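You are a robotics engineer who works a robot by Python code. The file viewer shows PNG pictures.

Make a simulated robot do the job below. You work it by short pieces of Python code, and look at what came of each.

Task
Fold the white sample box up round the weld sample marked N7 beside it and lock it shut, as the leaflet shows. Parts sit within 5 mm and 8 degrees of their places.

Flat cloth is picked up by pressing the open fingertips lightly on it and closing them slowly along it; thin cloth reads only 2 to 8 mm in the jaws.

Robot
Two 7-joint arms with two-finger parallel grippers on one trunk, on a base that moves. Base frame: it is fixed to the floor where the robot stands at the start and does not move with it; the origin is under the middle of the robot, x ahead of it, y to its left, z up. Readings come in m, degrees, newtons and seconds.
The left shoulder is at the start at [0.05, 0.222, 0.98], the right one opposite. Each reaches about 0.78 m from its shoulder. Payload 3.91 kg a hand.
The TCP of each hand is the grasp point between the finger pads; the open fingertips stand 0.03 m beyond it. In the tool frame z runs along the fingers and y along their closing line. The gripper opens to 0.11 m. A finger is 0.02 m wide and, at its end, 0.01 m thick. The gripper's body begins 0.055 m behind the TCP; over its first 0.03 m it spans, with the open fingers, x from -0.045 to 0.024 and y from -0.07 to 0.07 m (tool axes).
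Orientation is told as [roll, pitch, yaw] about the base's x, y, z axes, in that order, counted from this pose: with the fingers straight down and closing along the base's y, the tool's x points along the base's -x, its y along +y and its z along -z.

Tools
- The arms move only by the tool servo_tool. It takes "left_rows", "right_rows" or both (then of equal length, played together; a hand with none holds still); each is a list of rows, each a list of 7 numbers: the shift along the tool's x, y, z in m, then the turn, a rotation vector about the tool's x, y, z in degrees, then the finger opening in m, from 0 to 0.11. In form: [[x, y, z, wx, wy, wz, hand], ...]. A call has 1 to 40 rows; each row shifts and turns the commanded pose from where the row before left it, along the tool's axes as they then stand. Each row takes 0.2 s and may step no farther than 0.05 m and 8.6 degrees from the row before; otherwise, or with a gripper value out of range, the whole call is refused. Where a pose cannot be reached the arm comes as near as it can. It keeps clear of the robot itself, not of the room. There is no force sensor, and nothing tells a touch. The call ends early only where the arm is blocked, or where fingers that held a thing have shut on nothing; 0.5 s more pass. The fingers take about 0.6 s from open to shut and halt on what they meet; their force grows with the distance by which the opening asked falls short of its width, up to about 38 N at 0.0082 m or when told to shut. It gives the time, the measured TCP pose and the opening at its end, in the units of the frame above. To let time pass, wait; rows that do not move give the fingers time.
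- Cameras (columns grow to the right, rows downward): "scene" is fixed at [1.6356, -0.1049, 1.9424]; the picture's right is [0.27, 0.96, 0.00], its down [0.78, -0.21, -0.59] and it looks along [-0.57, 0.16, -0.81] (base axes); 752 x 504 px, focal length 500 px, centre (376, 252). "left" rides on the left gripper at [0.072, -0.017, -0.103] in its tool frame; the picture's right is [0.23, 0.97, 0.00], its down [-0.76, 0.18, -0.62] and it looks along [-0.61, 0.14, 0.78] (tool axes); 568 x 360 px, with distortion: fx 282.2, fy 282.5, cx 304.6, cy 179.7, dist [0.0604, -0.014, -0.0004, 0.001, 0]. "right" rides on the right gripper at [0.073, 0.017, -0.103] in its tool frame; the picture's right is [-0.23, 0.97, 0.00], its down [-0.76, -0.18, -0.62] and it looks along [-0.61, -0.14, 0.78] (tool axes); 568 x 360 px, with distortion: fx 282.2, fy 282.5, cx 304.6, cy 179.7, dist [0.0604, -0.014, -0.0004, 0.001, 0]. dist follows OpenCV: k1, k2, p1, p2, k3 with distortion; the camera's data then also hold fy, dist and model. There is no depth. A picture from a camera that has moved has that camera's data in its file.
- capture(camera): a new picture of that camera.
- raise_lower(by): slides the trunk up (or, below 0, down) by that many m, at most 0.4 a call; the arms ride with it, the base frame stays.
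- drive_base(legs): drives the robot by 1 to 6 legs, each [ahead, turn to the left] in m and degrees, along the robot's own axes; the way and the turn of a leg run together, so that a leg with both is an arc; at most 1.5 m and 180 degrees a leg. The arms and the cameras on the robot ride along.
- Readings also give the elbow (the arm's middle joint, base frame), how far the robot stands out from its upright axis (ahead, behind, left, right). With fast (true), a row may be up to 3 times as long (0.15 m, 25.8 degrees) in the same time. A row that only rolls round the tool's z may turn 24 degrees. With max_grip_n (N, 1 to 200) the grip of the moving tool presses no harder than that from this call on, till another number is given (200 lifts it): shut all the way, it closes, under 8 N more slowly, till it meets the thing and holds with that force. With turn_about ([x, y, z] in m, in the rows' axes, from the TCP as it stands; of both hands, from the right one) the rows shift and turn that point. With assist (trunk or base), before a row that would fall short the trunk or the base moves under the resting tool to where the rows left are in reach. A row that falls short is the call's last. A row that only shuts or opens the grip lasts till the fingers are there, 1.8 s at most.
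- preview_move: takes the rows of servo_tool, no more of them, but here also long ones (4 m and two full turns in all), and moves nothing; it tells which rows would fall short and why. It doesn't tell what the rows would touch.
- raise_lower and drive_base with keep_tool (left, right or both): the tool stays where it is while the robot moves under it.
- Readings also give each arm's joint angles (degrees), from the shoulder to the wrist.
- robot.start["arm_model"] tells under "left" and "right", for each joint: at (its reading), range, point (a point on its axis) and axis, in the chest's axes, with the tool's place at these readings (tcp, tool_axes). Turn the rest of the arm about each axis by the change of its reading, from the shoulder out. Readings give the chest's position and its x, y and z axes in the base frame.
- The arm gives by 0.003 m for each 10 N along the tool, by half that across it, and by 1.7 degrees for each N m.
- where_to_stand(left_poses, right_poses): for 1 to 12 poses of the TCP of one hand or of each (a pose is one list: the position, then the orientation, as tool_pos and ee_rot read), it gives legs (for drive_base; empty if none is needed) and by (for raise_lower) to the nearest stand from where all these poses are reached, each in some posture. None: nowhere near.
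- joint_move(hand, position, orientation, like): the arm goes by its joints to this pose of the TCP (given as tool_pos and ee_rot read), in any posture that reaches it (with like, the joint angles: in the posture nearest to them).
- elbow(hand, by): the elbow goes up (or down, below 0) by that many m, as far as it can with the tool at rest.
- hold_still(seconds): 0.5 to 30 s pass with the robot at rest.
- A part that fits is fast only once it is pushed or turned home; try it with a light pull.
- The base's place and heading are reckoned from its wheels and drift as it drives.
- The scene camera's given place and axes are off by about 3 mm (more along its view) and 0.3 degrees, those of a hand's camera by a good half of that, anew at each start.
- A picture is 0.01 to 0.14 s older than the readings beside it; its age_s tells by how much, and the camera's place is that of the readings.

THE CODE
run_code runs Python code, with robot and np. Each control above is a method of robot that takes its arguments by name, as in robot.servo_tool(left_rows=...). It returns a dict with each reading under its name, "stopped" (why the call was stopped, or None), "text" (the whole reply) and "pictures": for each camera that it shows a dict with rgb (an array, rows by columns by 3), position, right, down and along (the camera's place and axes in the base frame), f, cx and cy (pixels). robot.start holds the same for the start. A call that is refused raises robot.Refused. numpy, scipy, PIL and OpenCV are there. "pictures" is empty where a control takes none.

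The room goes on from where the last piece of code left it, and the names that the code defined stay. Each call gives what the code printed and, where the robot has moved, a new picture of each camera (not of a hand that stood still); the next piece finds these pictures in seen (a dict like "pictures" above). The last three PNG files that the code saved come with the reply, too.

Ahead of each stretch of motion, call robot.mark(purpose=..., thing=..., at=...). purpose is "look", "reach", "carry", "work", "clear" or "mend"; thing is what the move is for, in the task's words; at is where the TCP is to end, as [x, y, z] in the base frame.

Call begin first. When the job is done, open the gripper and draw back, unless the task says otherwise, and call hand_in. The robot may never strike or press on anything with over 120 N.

Request:
begin()

```text
The code runs in /workdir/runs/start0.
time_s: 0.0
left_tool_pos: [0.4009, 0.0475, 1.1467]
left_ee_rot: [-0.2, 0.0, 0.0]
left_gripper_width: 0.1099
left_joint angles: [138.7, 9.6, -96.4, 59.0, -47.7, 115.2, -123.5]
left_elbow: [0.2455, 0.2518, 1.2032]
right_tool_pos: [0.2835, -0.1915, 1.1496]
right_ee_rot: [0.1, -0.1, -0.1]
right_gripper_width: 0.11
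right_joint angles: [159.4, 40.4, -107.2, 93.8, -34.8, 115.2, -121.7]
right_elbow: [0.1398, -0.3999, 1.2045]
trunk travel left (down, up): [-0.222, 0.26]
robot x, y, heading: [0.0027, -0.0003, -0.2]
stands out: [0.448, 0.293, 0.319, 0.47]
chest position: [0.0005, 0.001, 0.9802]
chest axes: [[1.0, 0.0, 0.0], [0.0, 1.0, 0.0], [0.0, 0.0, 1.0]]
at 0 s; pictures: scene, right, left
```

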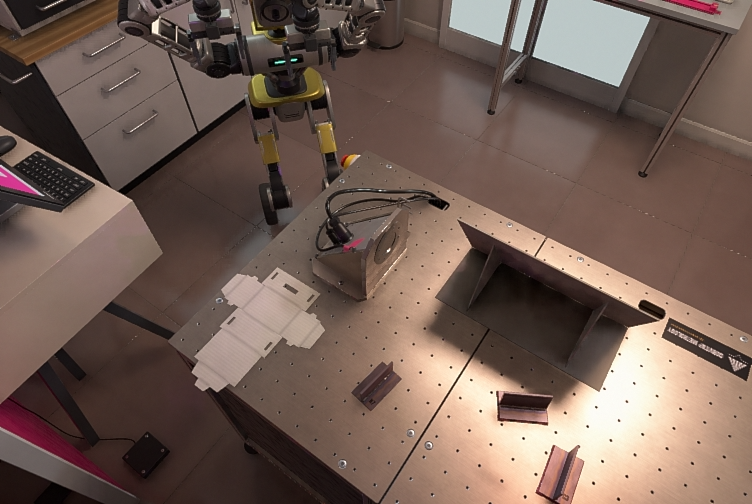

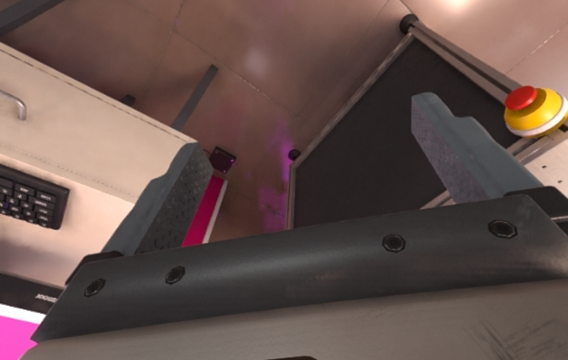

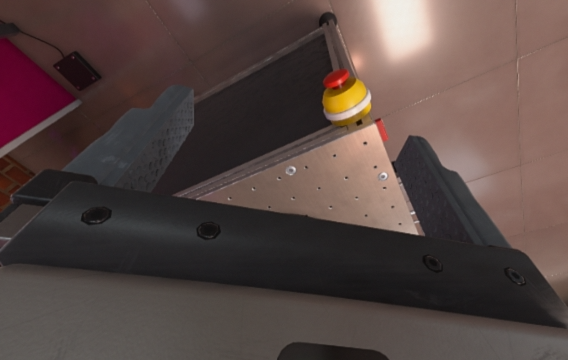

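```python
from PIL import Image
import cv2
print(robot.start.keys())
print(robot.start['text'])
p=robot.start['pictures']['scene']
print({k:v for k,v in p.items() if k!='rgb'})
im=Image.fromarray(p['rgb'])
im.crop((170,250,420,430)).resize((1500,1080),Image.LANCZOS).save('a.png')
im.resize((1504,1008),Image.LANCZOS).save('b.png')
print(robot.start['arm_model'])
```

```text
dict_keys(['stopped', 'text', 'time_s', 'left_tool_pos', 'left_ee_rot', 'left_gripper_width', 'left_joint angles', 'left_elbow', 'right_tool_pos', 'right_ee_rot', 'right_gripper_width', 'right_joint angles', 'right_elbow', 'trunk travel left (down, up)', 'robot x, y, heading', 'stands out', 'chest position', 'chest axes', 'pictures', 'arm_model'])
time_s: 0.0
left_tool_pos: [0.4009, 0.0475, 1.1467]
left_ee_rot: [-0.2, 0.0, 0.0]
left_gripper_width: 0.1099
left_joint angles: [138.7, 9.6, -96.4, 59.0, -47.7, 115.2, -123.5]
left_elbow: [0.2455, 0.2518, 1.2032]
right_tool_pos: [0.2835, -0.1915, 1.1496]
right_ee_rot: [0.1, -0.1, -0.1]
right_gripper_width: 0.11
right_joint angles: [159.4, 40.4, -107.2, 93.8, -34.8, 115.2, -121.7]
right_elbow: [0.1398, -0.3999, 1.2045]
trunk travel left (down, up): [-0.222, 0.26]
robot x, y, heading: [0.0027, -0.0003, -0.2]
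stands out: [0.448, 0.293, 0.319, 0.47]
chest position: [0.0005, 0.001, 0.9802]
chest axes: [[1.0, 0.0, 0.0], [0.0, 1.0, 0.0], [0.0, 0.0, 1.0]]
{'position': array([ 1.6356, -0.1049,  1.9424]), 'right': array([0.2651, 0.9642, 0.    ]), 'down': array([ 0.7764, -0.2134, -0.593 ]), 'along': array([-0.5718,  0.1572, -0.8052]), 'f': 499.9, 'cx': 376.0, 'cy': 252.0, 'age_s': 0.048}
{'left': {'at': [138.72, 9.61, -96.39, 58.96, -47.7, 115.16, -123.51], 'range': [[-66.0, 170.0], [-23.0, 147.0], [-147.0, 147.0], [2.0, 144.0], [-164.0, 164.0], [-115.0, 115.0], [-172.0, 172.0]], 'point': [[0.05, 0.1578, 0.0], [0.05, 0.2222, 0.0], [0.1081, 0.2371, 0.0662], [0.2474, 0.2523, 0.2215], [0.3028, 0.1959, 0.273], [0.4008, 0.0483, 0.3564], [0.4008, 0.0482, 0.3014]], 'axis': [[0.0, -1.0, 0.0], [-0.7515, 0.0, 0.6597], [-0.6505, -0.1669, -0.741], [0.7346, 0.1098, -0.6696], [-0.5009, 0.7535, -0.426], [0.8329, 0.5534, -0.0006], [0.0, 0.001, 1.0]], 'slides': [False, False, False, False, False, False, False], 'tcp': [0.4008, 0.0481, 0.1664], 'tool_axes': [[-1.0, -0.0016, 0.0], [-0.0016, 1.0, -0.001], [0.0, -0.001, -1.0]]}, 'right': {'at': [159.4, 40.38, -107.2, 93.77, -34.76, 115.16, -121.68], 'range': [[-66.0, 170.0], [-23.0, 147.0], [-147.0, 147.0], [2.0, 144.0], [-164.0, 164.0], [-115.0, 115.0], [-172.0, 172.0]], 'point': [[0.05, -0.1578, 0.0], [0.05, -0.2222, 0.0], [0.0739, -0.2801, 0.0637], [0.1397, -0.4005, 0.2217], [0.1895, -0.3416, 0.276], [0.2827, -0.1911, 0.3597], [0.2828, -0.1909, 0.3047]], 'axis': [[0.0, -1.0, 0.0], [0.9361, 0.0, -0.3518], [0.268, -0.6478, 0.7131], [-0.8268, 0.2253, 0.5154], [0.4759, 0.7687, 0.4274], [-0.8502, 0.5264, -0.0001], [0.0014, 0.002, -1.0]], 'slides': [False, False, False, False, False, False, False], 'tcp': [0.283, -0.1907, 0.1697], 'tool_axes': [[-1.0, 0.0014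, -0.0014], [0.0014, 1.0, 0.002], [0.0014, 0.002, -1.0]]}}
at 0 s; pictures: a.png, b.png
```

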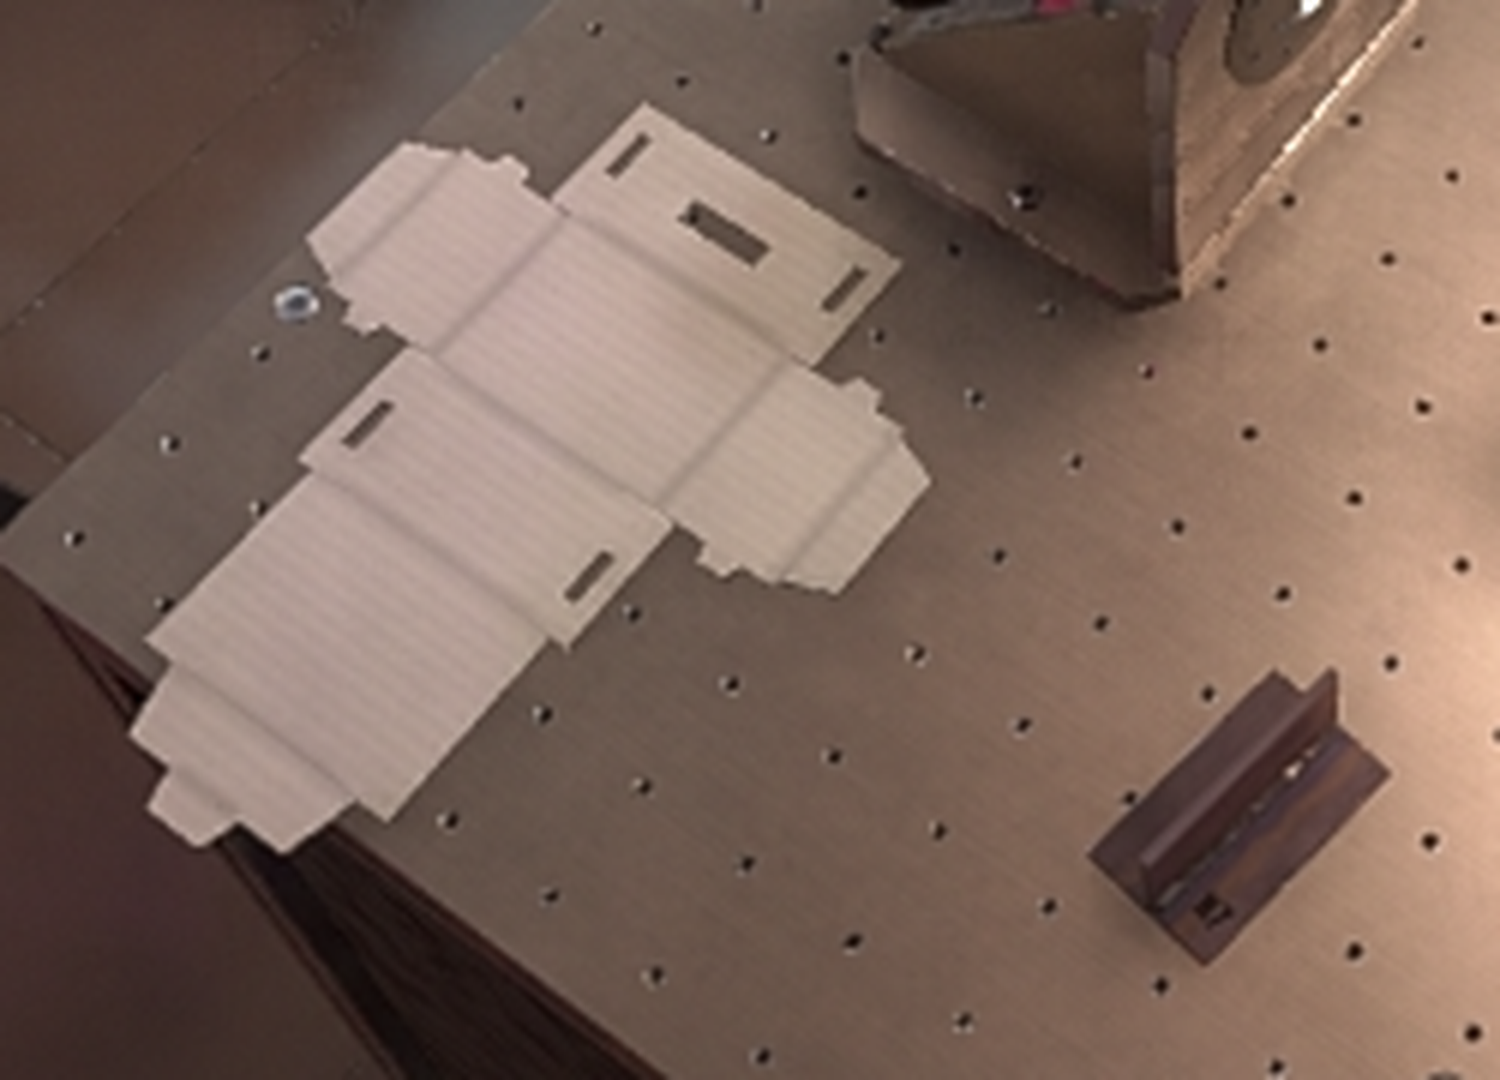

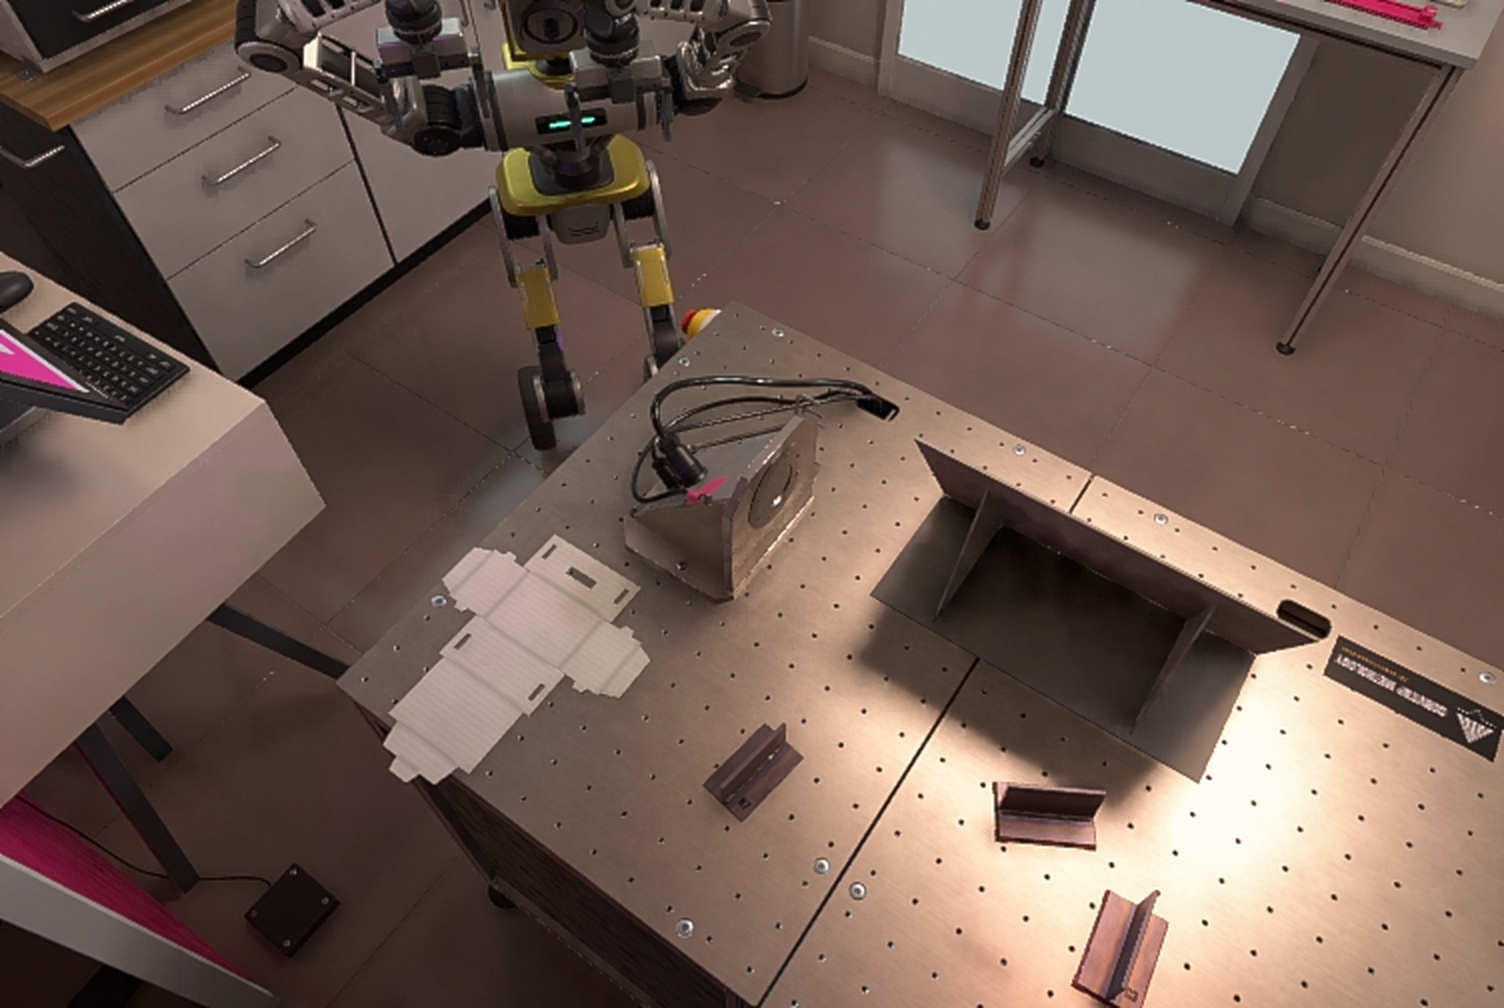

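```python
def cap(cam,n=1):
    acc=None
    for i in range(n):
        r=robot.capture(camera=cam)
        p=r['pictures'][cam]
        acc=p['rgb'].astype(float) if acc is None else acc+p['rgb']
    p=dict(p); p['rgb']=np.clip(acc/n+0.5,0,255).astype(np.uint8)
    return p
r=robot.capture(camera='scene'); print(r['text'])
S0=cap('scene',8); L0=cap('left',4); R0=cap('right',4)
print({k:v for k,v in L0.items() if k!='rgb'})
print(np.abs(S0['rgb'].astype(float)-r['pictures']['scene']['rgb']).mean())
def show(p,box=None,s=3,name='a.png'):
    im=Image.fromarray(p['rgb'] if isinstance(p,dict) else p)
    if box: im=im.crop(box)
    im.resize((int(im.width*s),int(im.height*s)),Image.BICUBIC).save(name)
show(L0,None,2.5,'a.png'); show(R0,None,2.5,'b.png'); show(S0,(376,0,752,252),4,'c.png')
```

```text
taken
{'position': array([0.3288, 0.0317, 1.2503]), 'right': array([-0.2281,  0.9737, -0.    ]), 'down': array([0.7616, 0.1784, 0.6229]), 'along': array([ 0.6065,  0.1421, -0.7823]), 'f': 282.2, 'cx': 304.6, 'cy': 179.7, 'fy': 282.5, 'dist': array([ 0.0604, -0.014 , -0.0004,  0.001 ,  0.    ]), 'model': 'radial', 'age_s': 0.024}
0.6069863081166272
at 0 s; pictures: a.png, b.png, c.png
```

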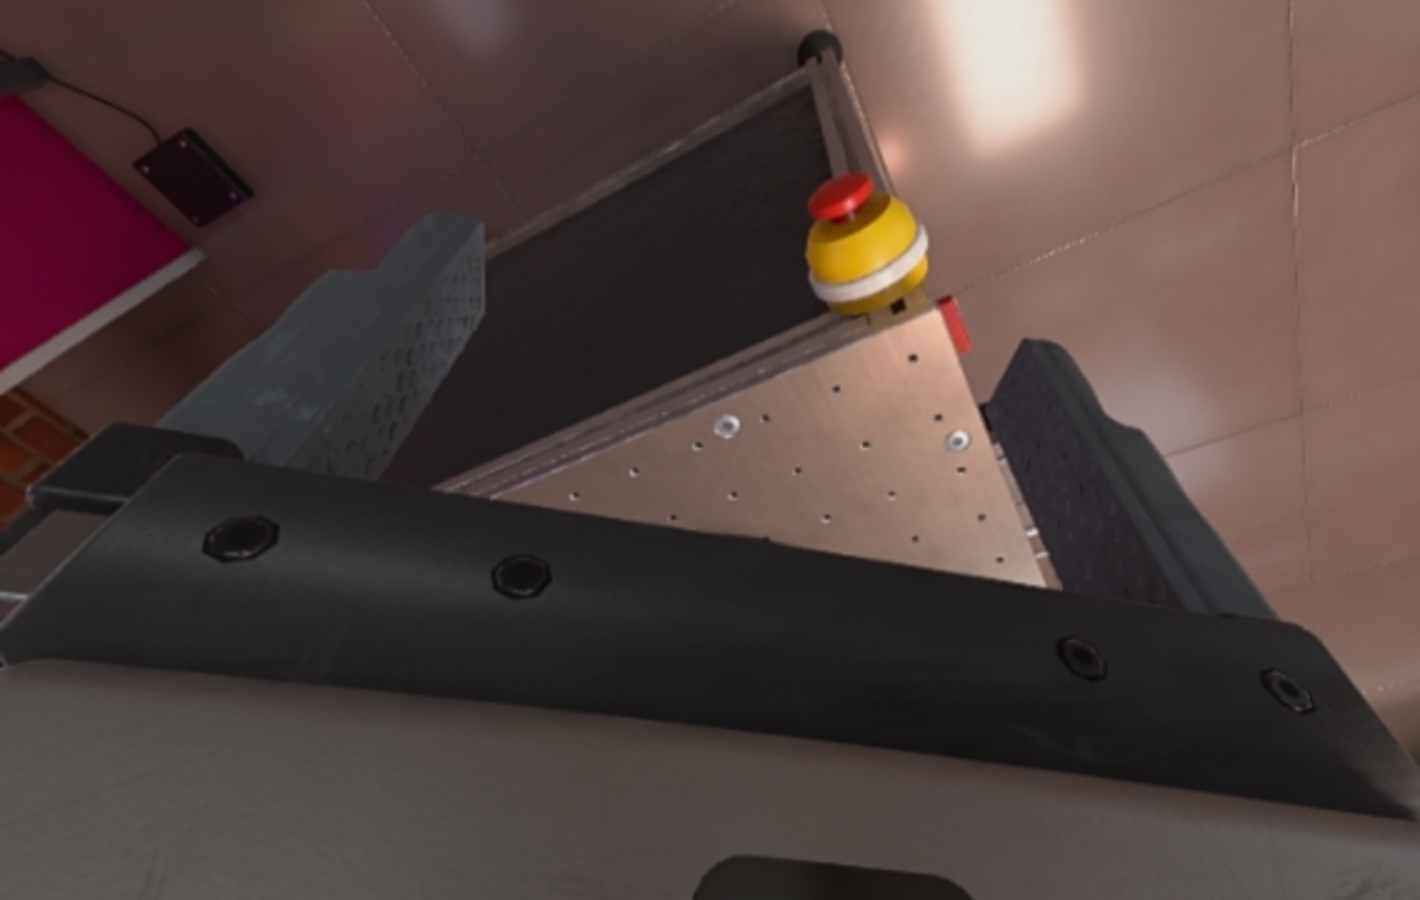

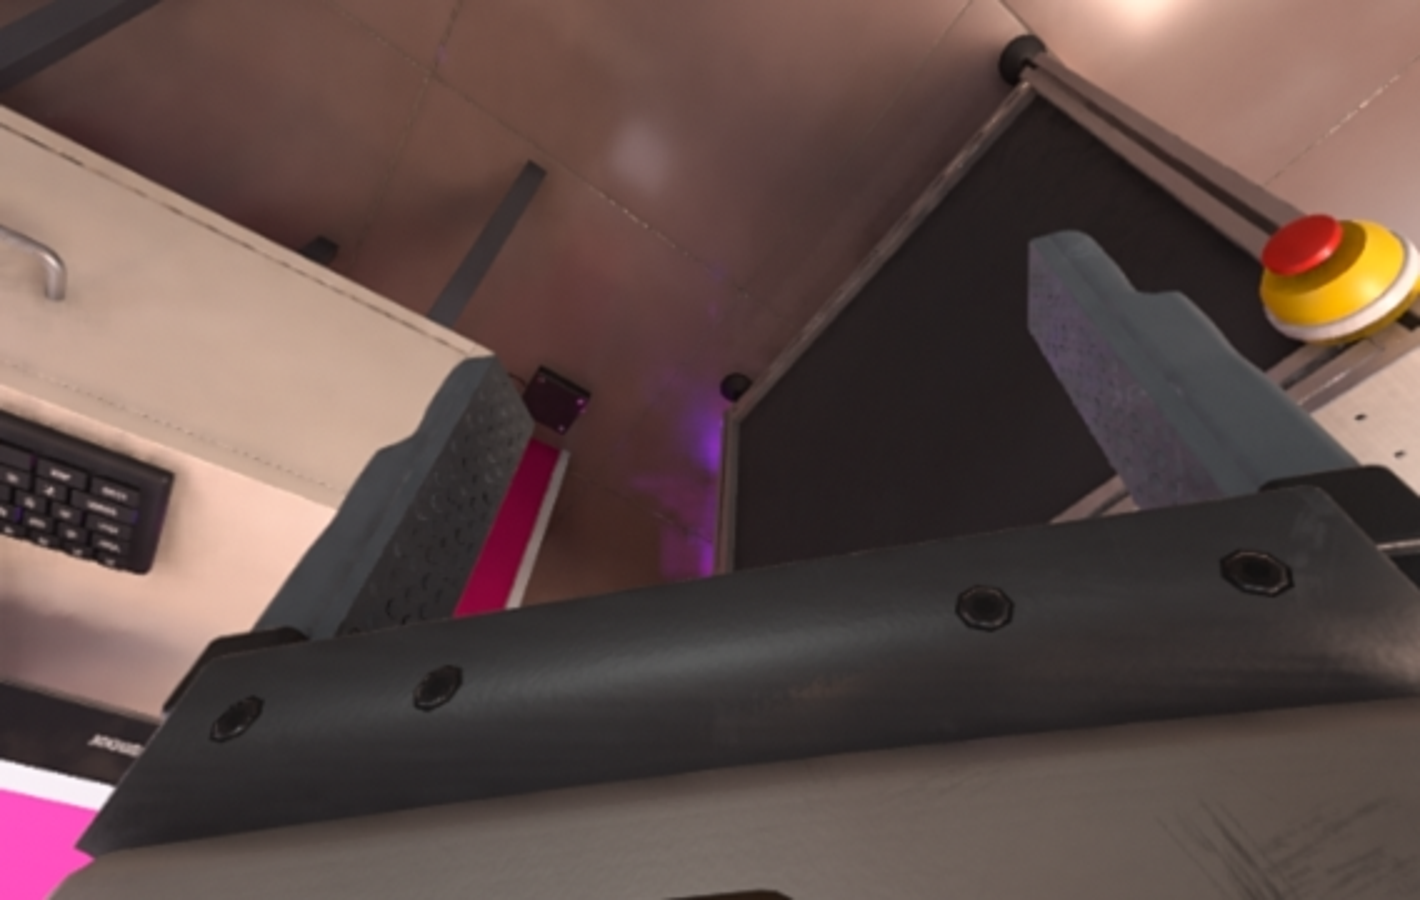

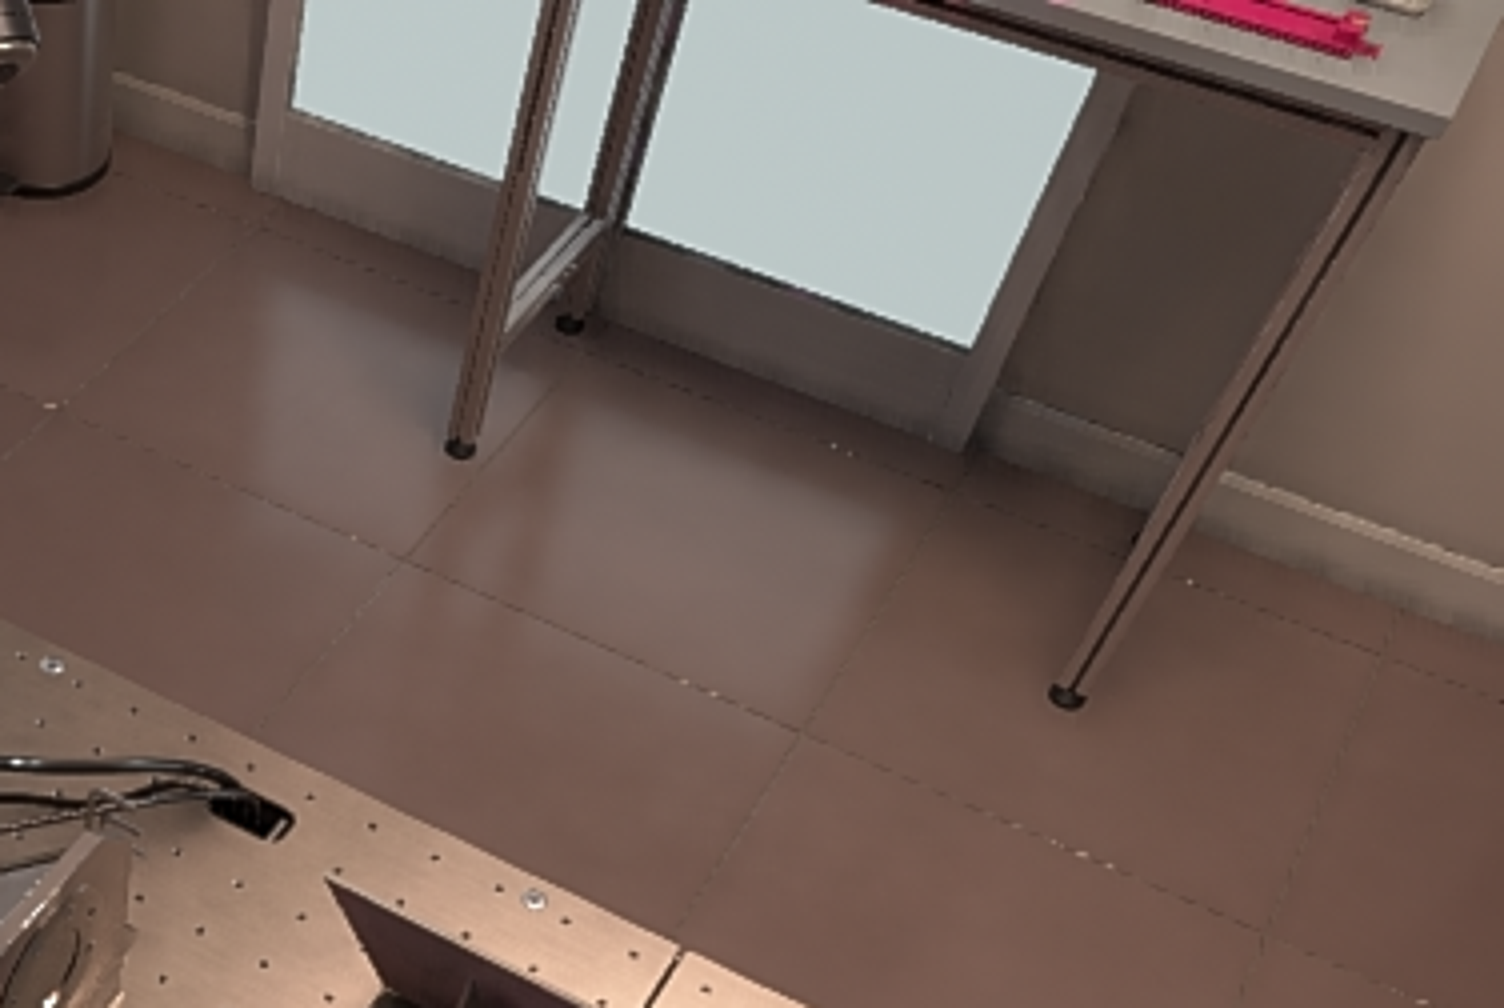

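```python
def ray(p,u,v):
    if 'dist' in p:
        K=np.array([[p['f'],0,p['cx']],[0,p['fy'],p['cy']],[0,0,1.]])
        x,y=cv2.undistortPoints(np.array([[[u,v]]],float),K,np.array(p['dist'],float))[0,0]
    else:
        x=(u-p['cx'])/p['f']; y=(v-p['cy'])/p['f']
    d=x*np.array(p['right'])+y*np.array(p['down'])+np.array(p['along'])
    return np.array(p['position'],float), d/np.linalg.norm(d)
def onz(p,u,v,z):
    o,d=ray(p,u,v); return o+d*(z-o[2])/d[2]
def proj(p,P):
    P=np.asarray(P,float); Q=P-np.array(p['position'])
    z=Q@np.array(p['along']); x=Q@np.array(p['right'])/z; y=Q@np.array(p['down'])/z
    if 'dist' in p:
        k1,k2,p1,p2,k3=p['dist']; r2=np.minimum(x*x+y*y,3.5); k=1+k1*r2+k2*r2*r2
        x,y=x*k+2*p1*x*y+p2*(r2+2*x*x), y*k+p1*(r2+2*y*y)+2*p2*x*y
    uv=np.stack([p['cx']+p['f']*x,p['cy']+p.get('fy',p['f'])*y],-1)
    uv[z<=0.005]=-1e4
    return uv
def tri(*obs):
    A=np.zeros((3,3));b=np.zeros(3);rs=[]
    for p,u,v in obs:
        o,d=ray(p,u,v); M=np.eye(3)-np.outer(d,d); A+=M; b+=M@o; rs.append((o,M))
    X=np.linalg.solve(A,b)
    return X,[float(np.linalg.norm(M@(X-o))) for o,M in rs]
np.set_printoptions(precision=4,suppress=True,linewidth=150)
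print(tri((L0,726/2.5-.5,426/2.5-.5),(S0,684/2-.5,361.5/2-.5)))
print(tri((L0,958/2.5-.5,440/2.5-.5),(S0,376+52/4-.5,665/4-.5)))
print(tri((L0,726/2.5,426/2.5),(S0,684/2,361.5/2)))
print(tri((L0,958/2.5,440/2.5),(S0,376+52/4,665/4)))
for z in (0.8,0.82,0.84,0.86):
    a=[onz(L0,u/2.5-.5,v/2.5-.5,z) for u,v in [(913,357),(574,496)]]
    b=[onz(S0,170+u/6-.5,250+v/6-.5,z) for u,v in [(656,975),(1320,345)]]
    print(z,np.linalg.norm(a[0]-a[1])/5,a[1]-a[0],b[1]-b[0])
```

```text
(array([0.6013, 0.0724, 0.8806]), [0.001518626115302309, 0.0015186261153023162])
(array([0.5786, 0.2239, 0.8792]), [0.0010607857835105252, 0.0010607857835105278])
(array([0.6028, 0.0735, 0.8796]), [0.0015290902477186634, 0.0015290902477186378])
(array([0.58  , 0.2254, 0.8782]), [0.0008036700562955178, 0.0008036700562954421])
0.8 0.060991479305116905 [ 0.196  -0.2336  0.    ] [-0.1986  0.3228  0.    ]
0.82 0.0582825528425312 [ 0.1873 -0.2233  0.    ] [-0.1951  0.3171  0.    ]
0.84 0.05557362637994552 [ 0.1786 -0.2129  0.    ] [-0.1916  0.3115  0.    ]
0.86 0.052864699917359814 [ 0.1699 -0.2025 -0.    ] [-0.1882  0.3058  0.    ]
at 0 s; pictures: none, as the robot has not moved
```

```python
ZT=0.88
def ortho(p,o,ex,ey,xr,yr,res,grid=None,name=None,interp=cv2.INTER_CUBIC,gain=1.0):
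    xs=np.arange(xr[0],xr[1],res); ys=np.arange(yr[1],yr[0],-res)
    X,Y=np.meshgrid(xs,ys)
    P=np.array(o)+X[...,None]*np.array(ex)+Y[...,None]*np.array(ey)
    uv=proj(p,P).astype(np.float32)
    im=cv2.remap(p['rgb'],uv[...,0],uv[...,1],interp)
    if gain!=1: im=np.clip(im*gain,0,255).astype(np.uint8)
    if grid:
        ov=im.copy()
        for g in np.arange(np.ceil(xr[0]/grid),xr[1]/grid):
            c=int(round((g*grid-xr[0])/res)); cv2.line(ov,(c,0),(c,im.shape[0]),(0,255,255),1)
        for g in np.arange(np.ceil(yr[0]/grid),yr[1]/grid):
            c=int(round((yr[1]-g*grid)/res)); cv2.line(ov,(0,c),(im.shape[1],c),(0,255,255),1)
        im=cv2.addWeighted(ov,0.3,im,0.7,0)
        for g in np.arange(np.ceil(xr[0]/grid),xr[1]/grid):
            c=int(round((g*grid-xr[0])/res)); cv2.putText(im,'%g'%round(g*grid,3),(c+2,12),0,0.4,(0,255,0),1)
        for g in np.arange(np.ceil(yr[0]/grid),yr[1]/grid):
            c=int(round((yr[1]-g*grid)/res)); cv2.putText(im,'%g'%round(g*grid,3),(2,c-2),0,0.4,(0,255,0),1)
    if name: Image.fromarray(im).save(name)
    return im
_=ortho(S0,[0,0,ZT],[1,0,0],[0,1,0],(-0.6,1.8),(-1.4,1.2),0.002,0.2,'a.png')
_=ortho(S0,[0,0,0],[1,0,0],[0,1,0],(-1.4,1.8),(-1.8,1.8),0.003,0.2,'b.png')
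_=ortho(S0,[0,0,ZT],[1,0,0],[0,1,0],(0.6,1.4),(-0.6,0.2),0.0007,0.05,'c.png')
```

```text
at 0 s; pictures: a.png, b.png, c.png
```

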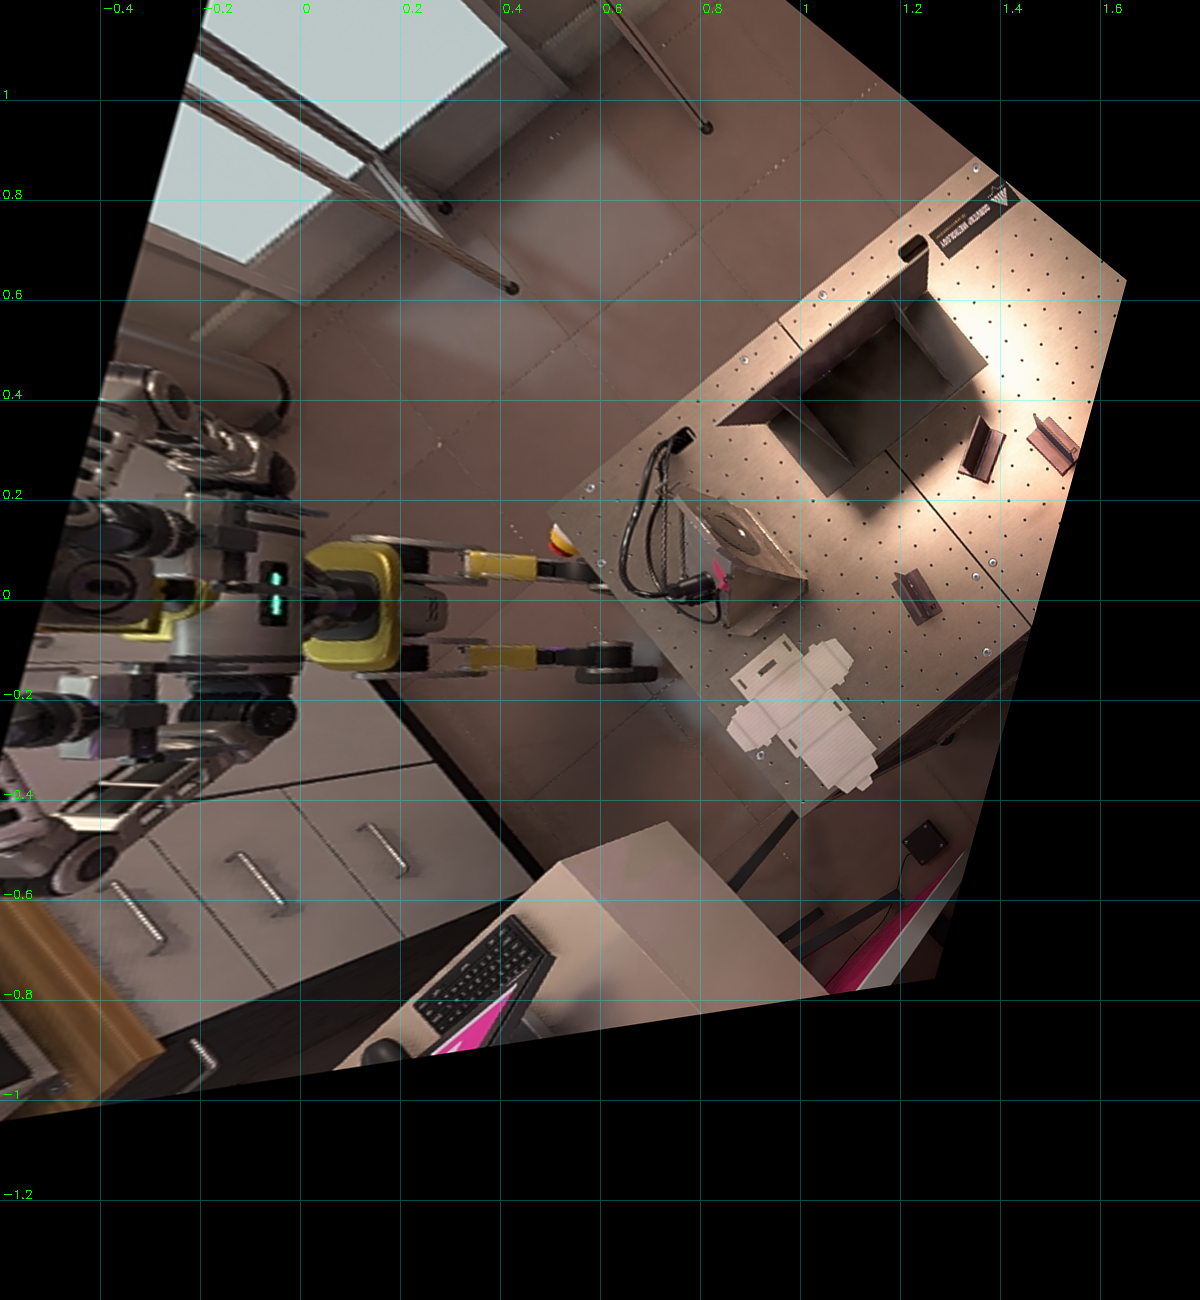

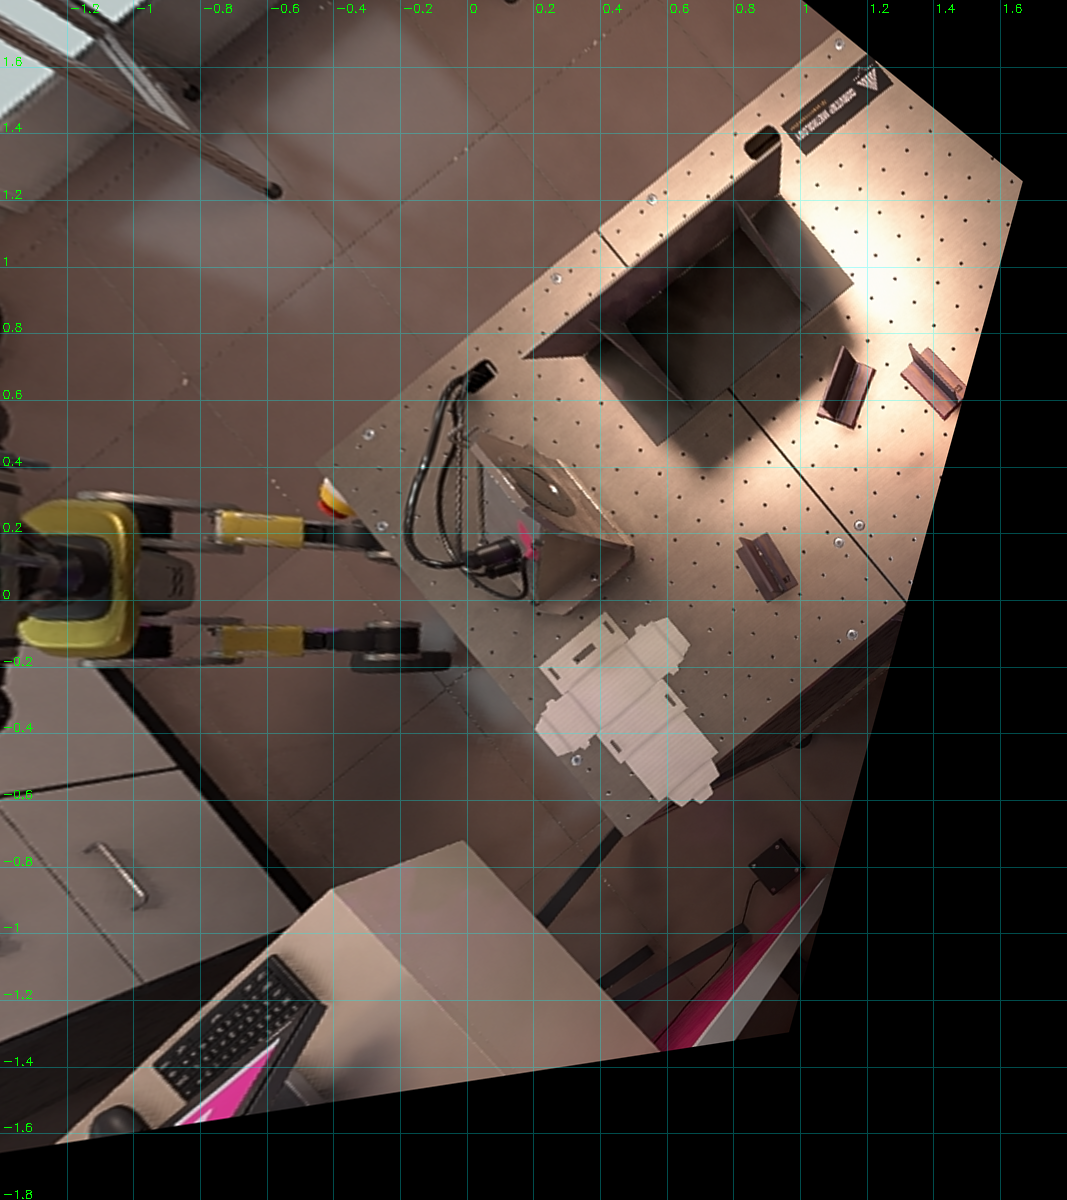

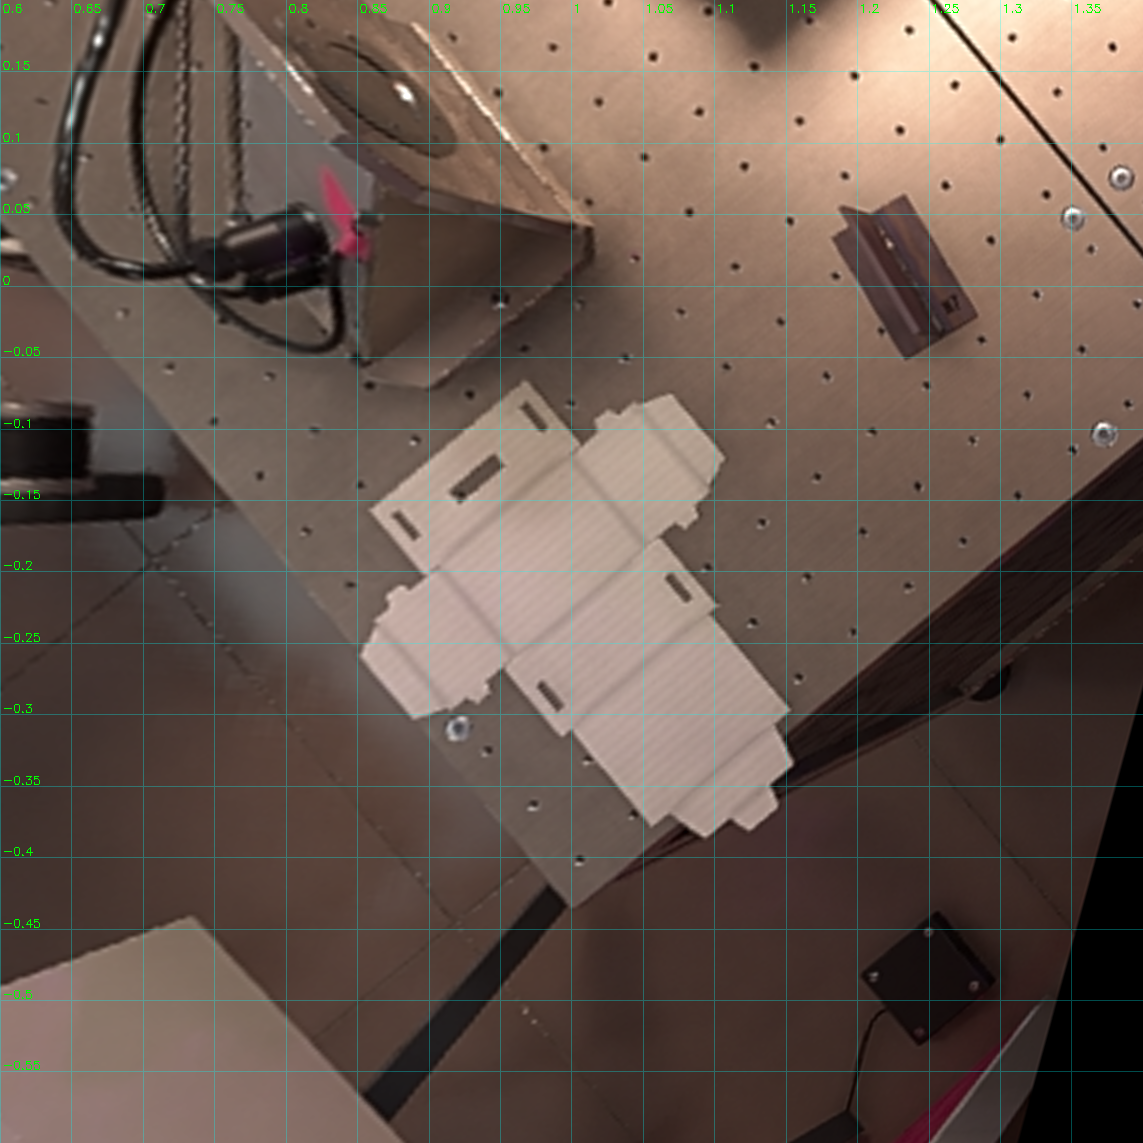

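View /workdir/runs/start0

```text
21M	/workdir/runs/start0
1.0M	/workdir/runs/start0/a.png
944K	/workdir/runs/start0/b.png
876K	/workdir/runs/start0/c.png
4.0K	/workdir/runs/start0/now.json
8.6M	/workdir/runs/start0/pics
4.0K	/workdir/runs/start0/pics/000_left.json
232K	/workdir/runs/start0/pics/000_left.png
4.0K	/workdir/runs/start0/pics/000_right.json
240K	/workdir/runs/start0/pics/000_right.png
4.0K	/workdir/runs/start0/pics/000_scene.json
528K	/workdir/runs/start0/pics/000_scene.png
4.0K	/workdir/runs/start0/pics/001_left.json
232K	/workdir/runs/start0/pics/001_left.png
4.0K	/workdir/runs/start0/pics/001_right.json
244K	/workdir/runs/start0/pics/001_right.png
4.0K	/workdir/runs/start0/pics/001_scene.json
528K	/workdir/runs/start0/pics/001_scene.png
4.0K	/workdir/runs/start0/pics/002_scene.json
528K	/workdir/runs/start0/pics/002_scene.png
4.0K	/workdir/runs/start0/pics/003_scene.json
528K	/workdir/runs/start0/pics/003_scene.png
4.0K	/workdir/runs/start0/pics/004_scene.json
528K	/workdir/runs/start0/pics/004_scene.png
4.0K	/workdir/runs/start0/pics/005_scene.json
528K	/workdir/runs/start0/pics/005_scene.png
4.0K	/workdir/runs/start0/pics/006_scene.json
528K	/workdir/runs/start0/pics/006_scene.png
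4.0K	/workdir/runs/start0/pics/007_scene.json
528K	/workdir/runs/start0/pics/007_scene.png
4.0K	/workdir/runs/start0/pics/008_scene.json
528K	/workdir/runs/start0/pics/008_scene.png
4.0K	/workdir/runs/start0/pics/009_scene.json
528K	/workdir/runs/start0/pics/009_scene.png
4.0K	/workdir/runs/start0/pics/010_scene.json
528K	/workdir/runs/start0/pics/010_scene.png
4.0K	/workdir/runs/start0/pics/011_left.json
232K	/workdir/runs/start0/pics/011_left.png
4.0K	/workdir/runs/start0/pics/012_left.json
228K	/workdir/runs/start0/pics/012_left.png
4.0K	/workdir/runs/start0/pics/013_left.json
228K	/workdir/runs/start0/pics/013_left.png
4.0K	/workdir/runs/start0/pics/014_left.json
228K	/workdir/runs/start0/pics/014_left.png
4.0K	/workdir/runs/start0/pics/015_right.json
244K	/workdir/runs/start0/pics/015_right.png
4.0K	/workdir/runs/start0/pics/016_right.json
240K	/workdir/runs/start0/pics/016_right.png
4.0K	/workdir/runs/start0/pics/017_right.json
240K	/workdir/runs/start0/pics/017_right.png
4.0K	/workdir/runs/start0/pics/018_right.json
244K	/workdir/runs/start0/pics/018_right.png
0	/workdir/runs/start0/printed.txt
```

```python
th=np.radians(39.3)
EU=np.array([np.cos(th),np.sin(th),0]); EV=np.array([-np.sin(th),np.cos(th),0]); EZ=np.array([0,0,1.])
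O=np.array([0.980,-0.188,ZT+0.003])
_=ortho(S0,O,EU,EV,(-0.18,0.18),(-0.28,0.15),0.0003,0.02,'a.png')
show(S0,(0,0,252,252),5,'b.png')
show(S0,(0,252,376,504),4,'c.png')
```

```text
at 0 s; pictures: a.png, b.png, c.png
```

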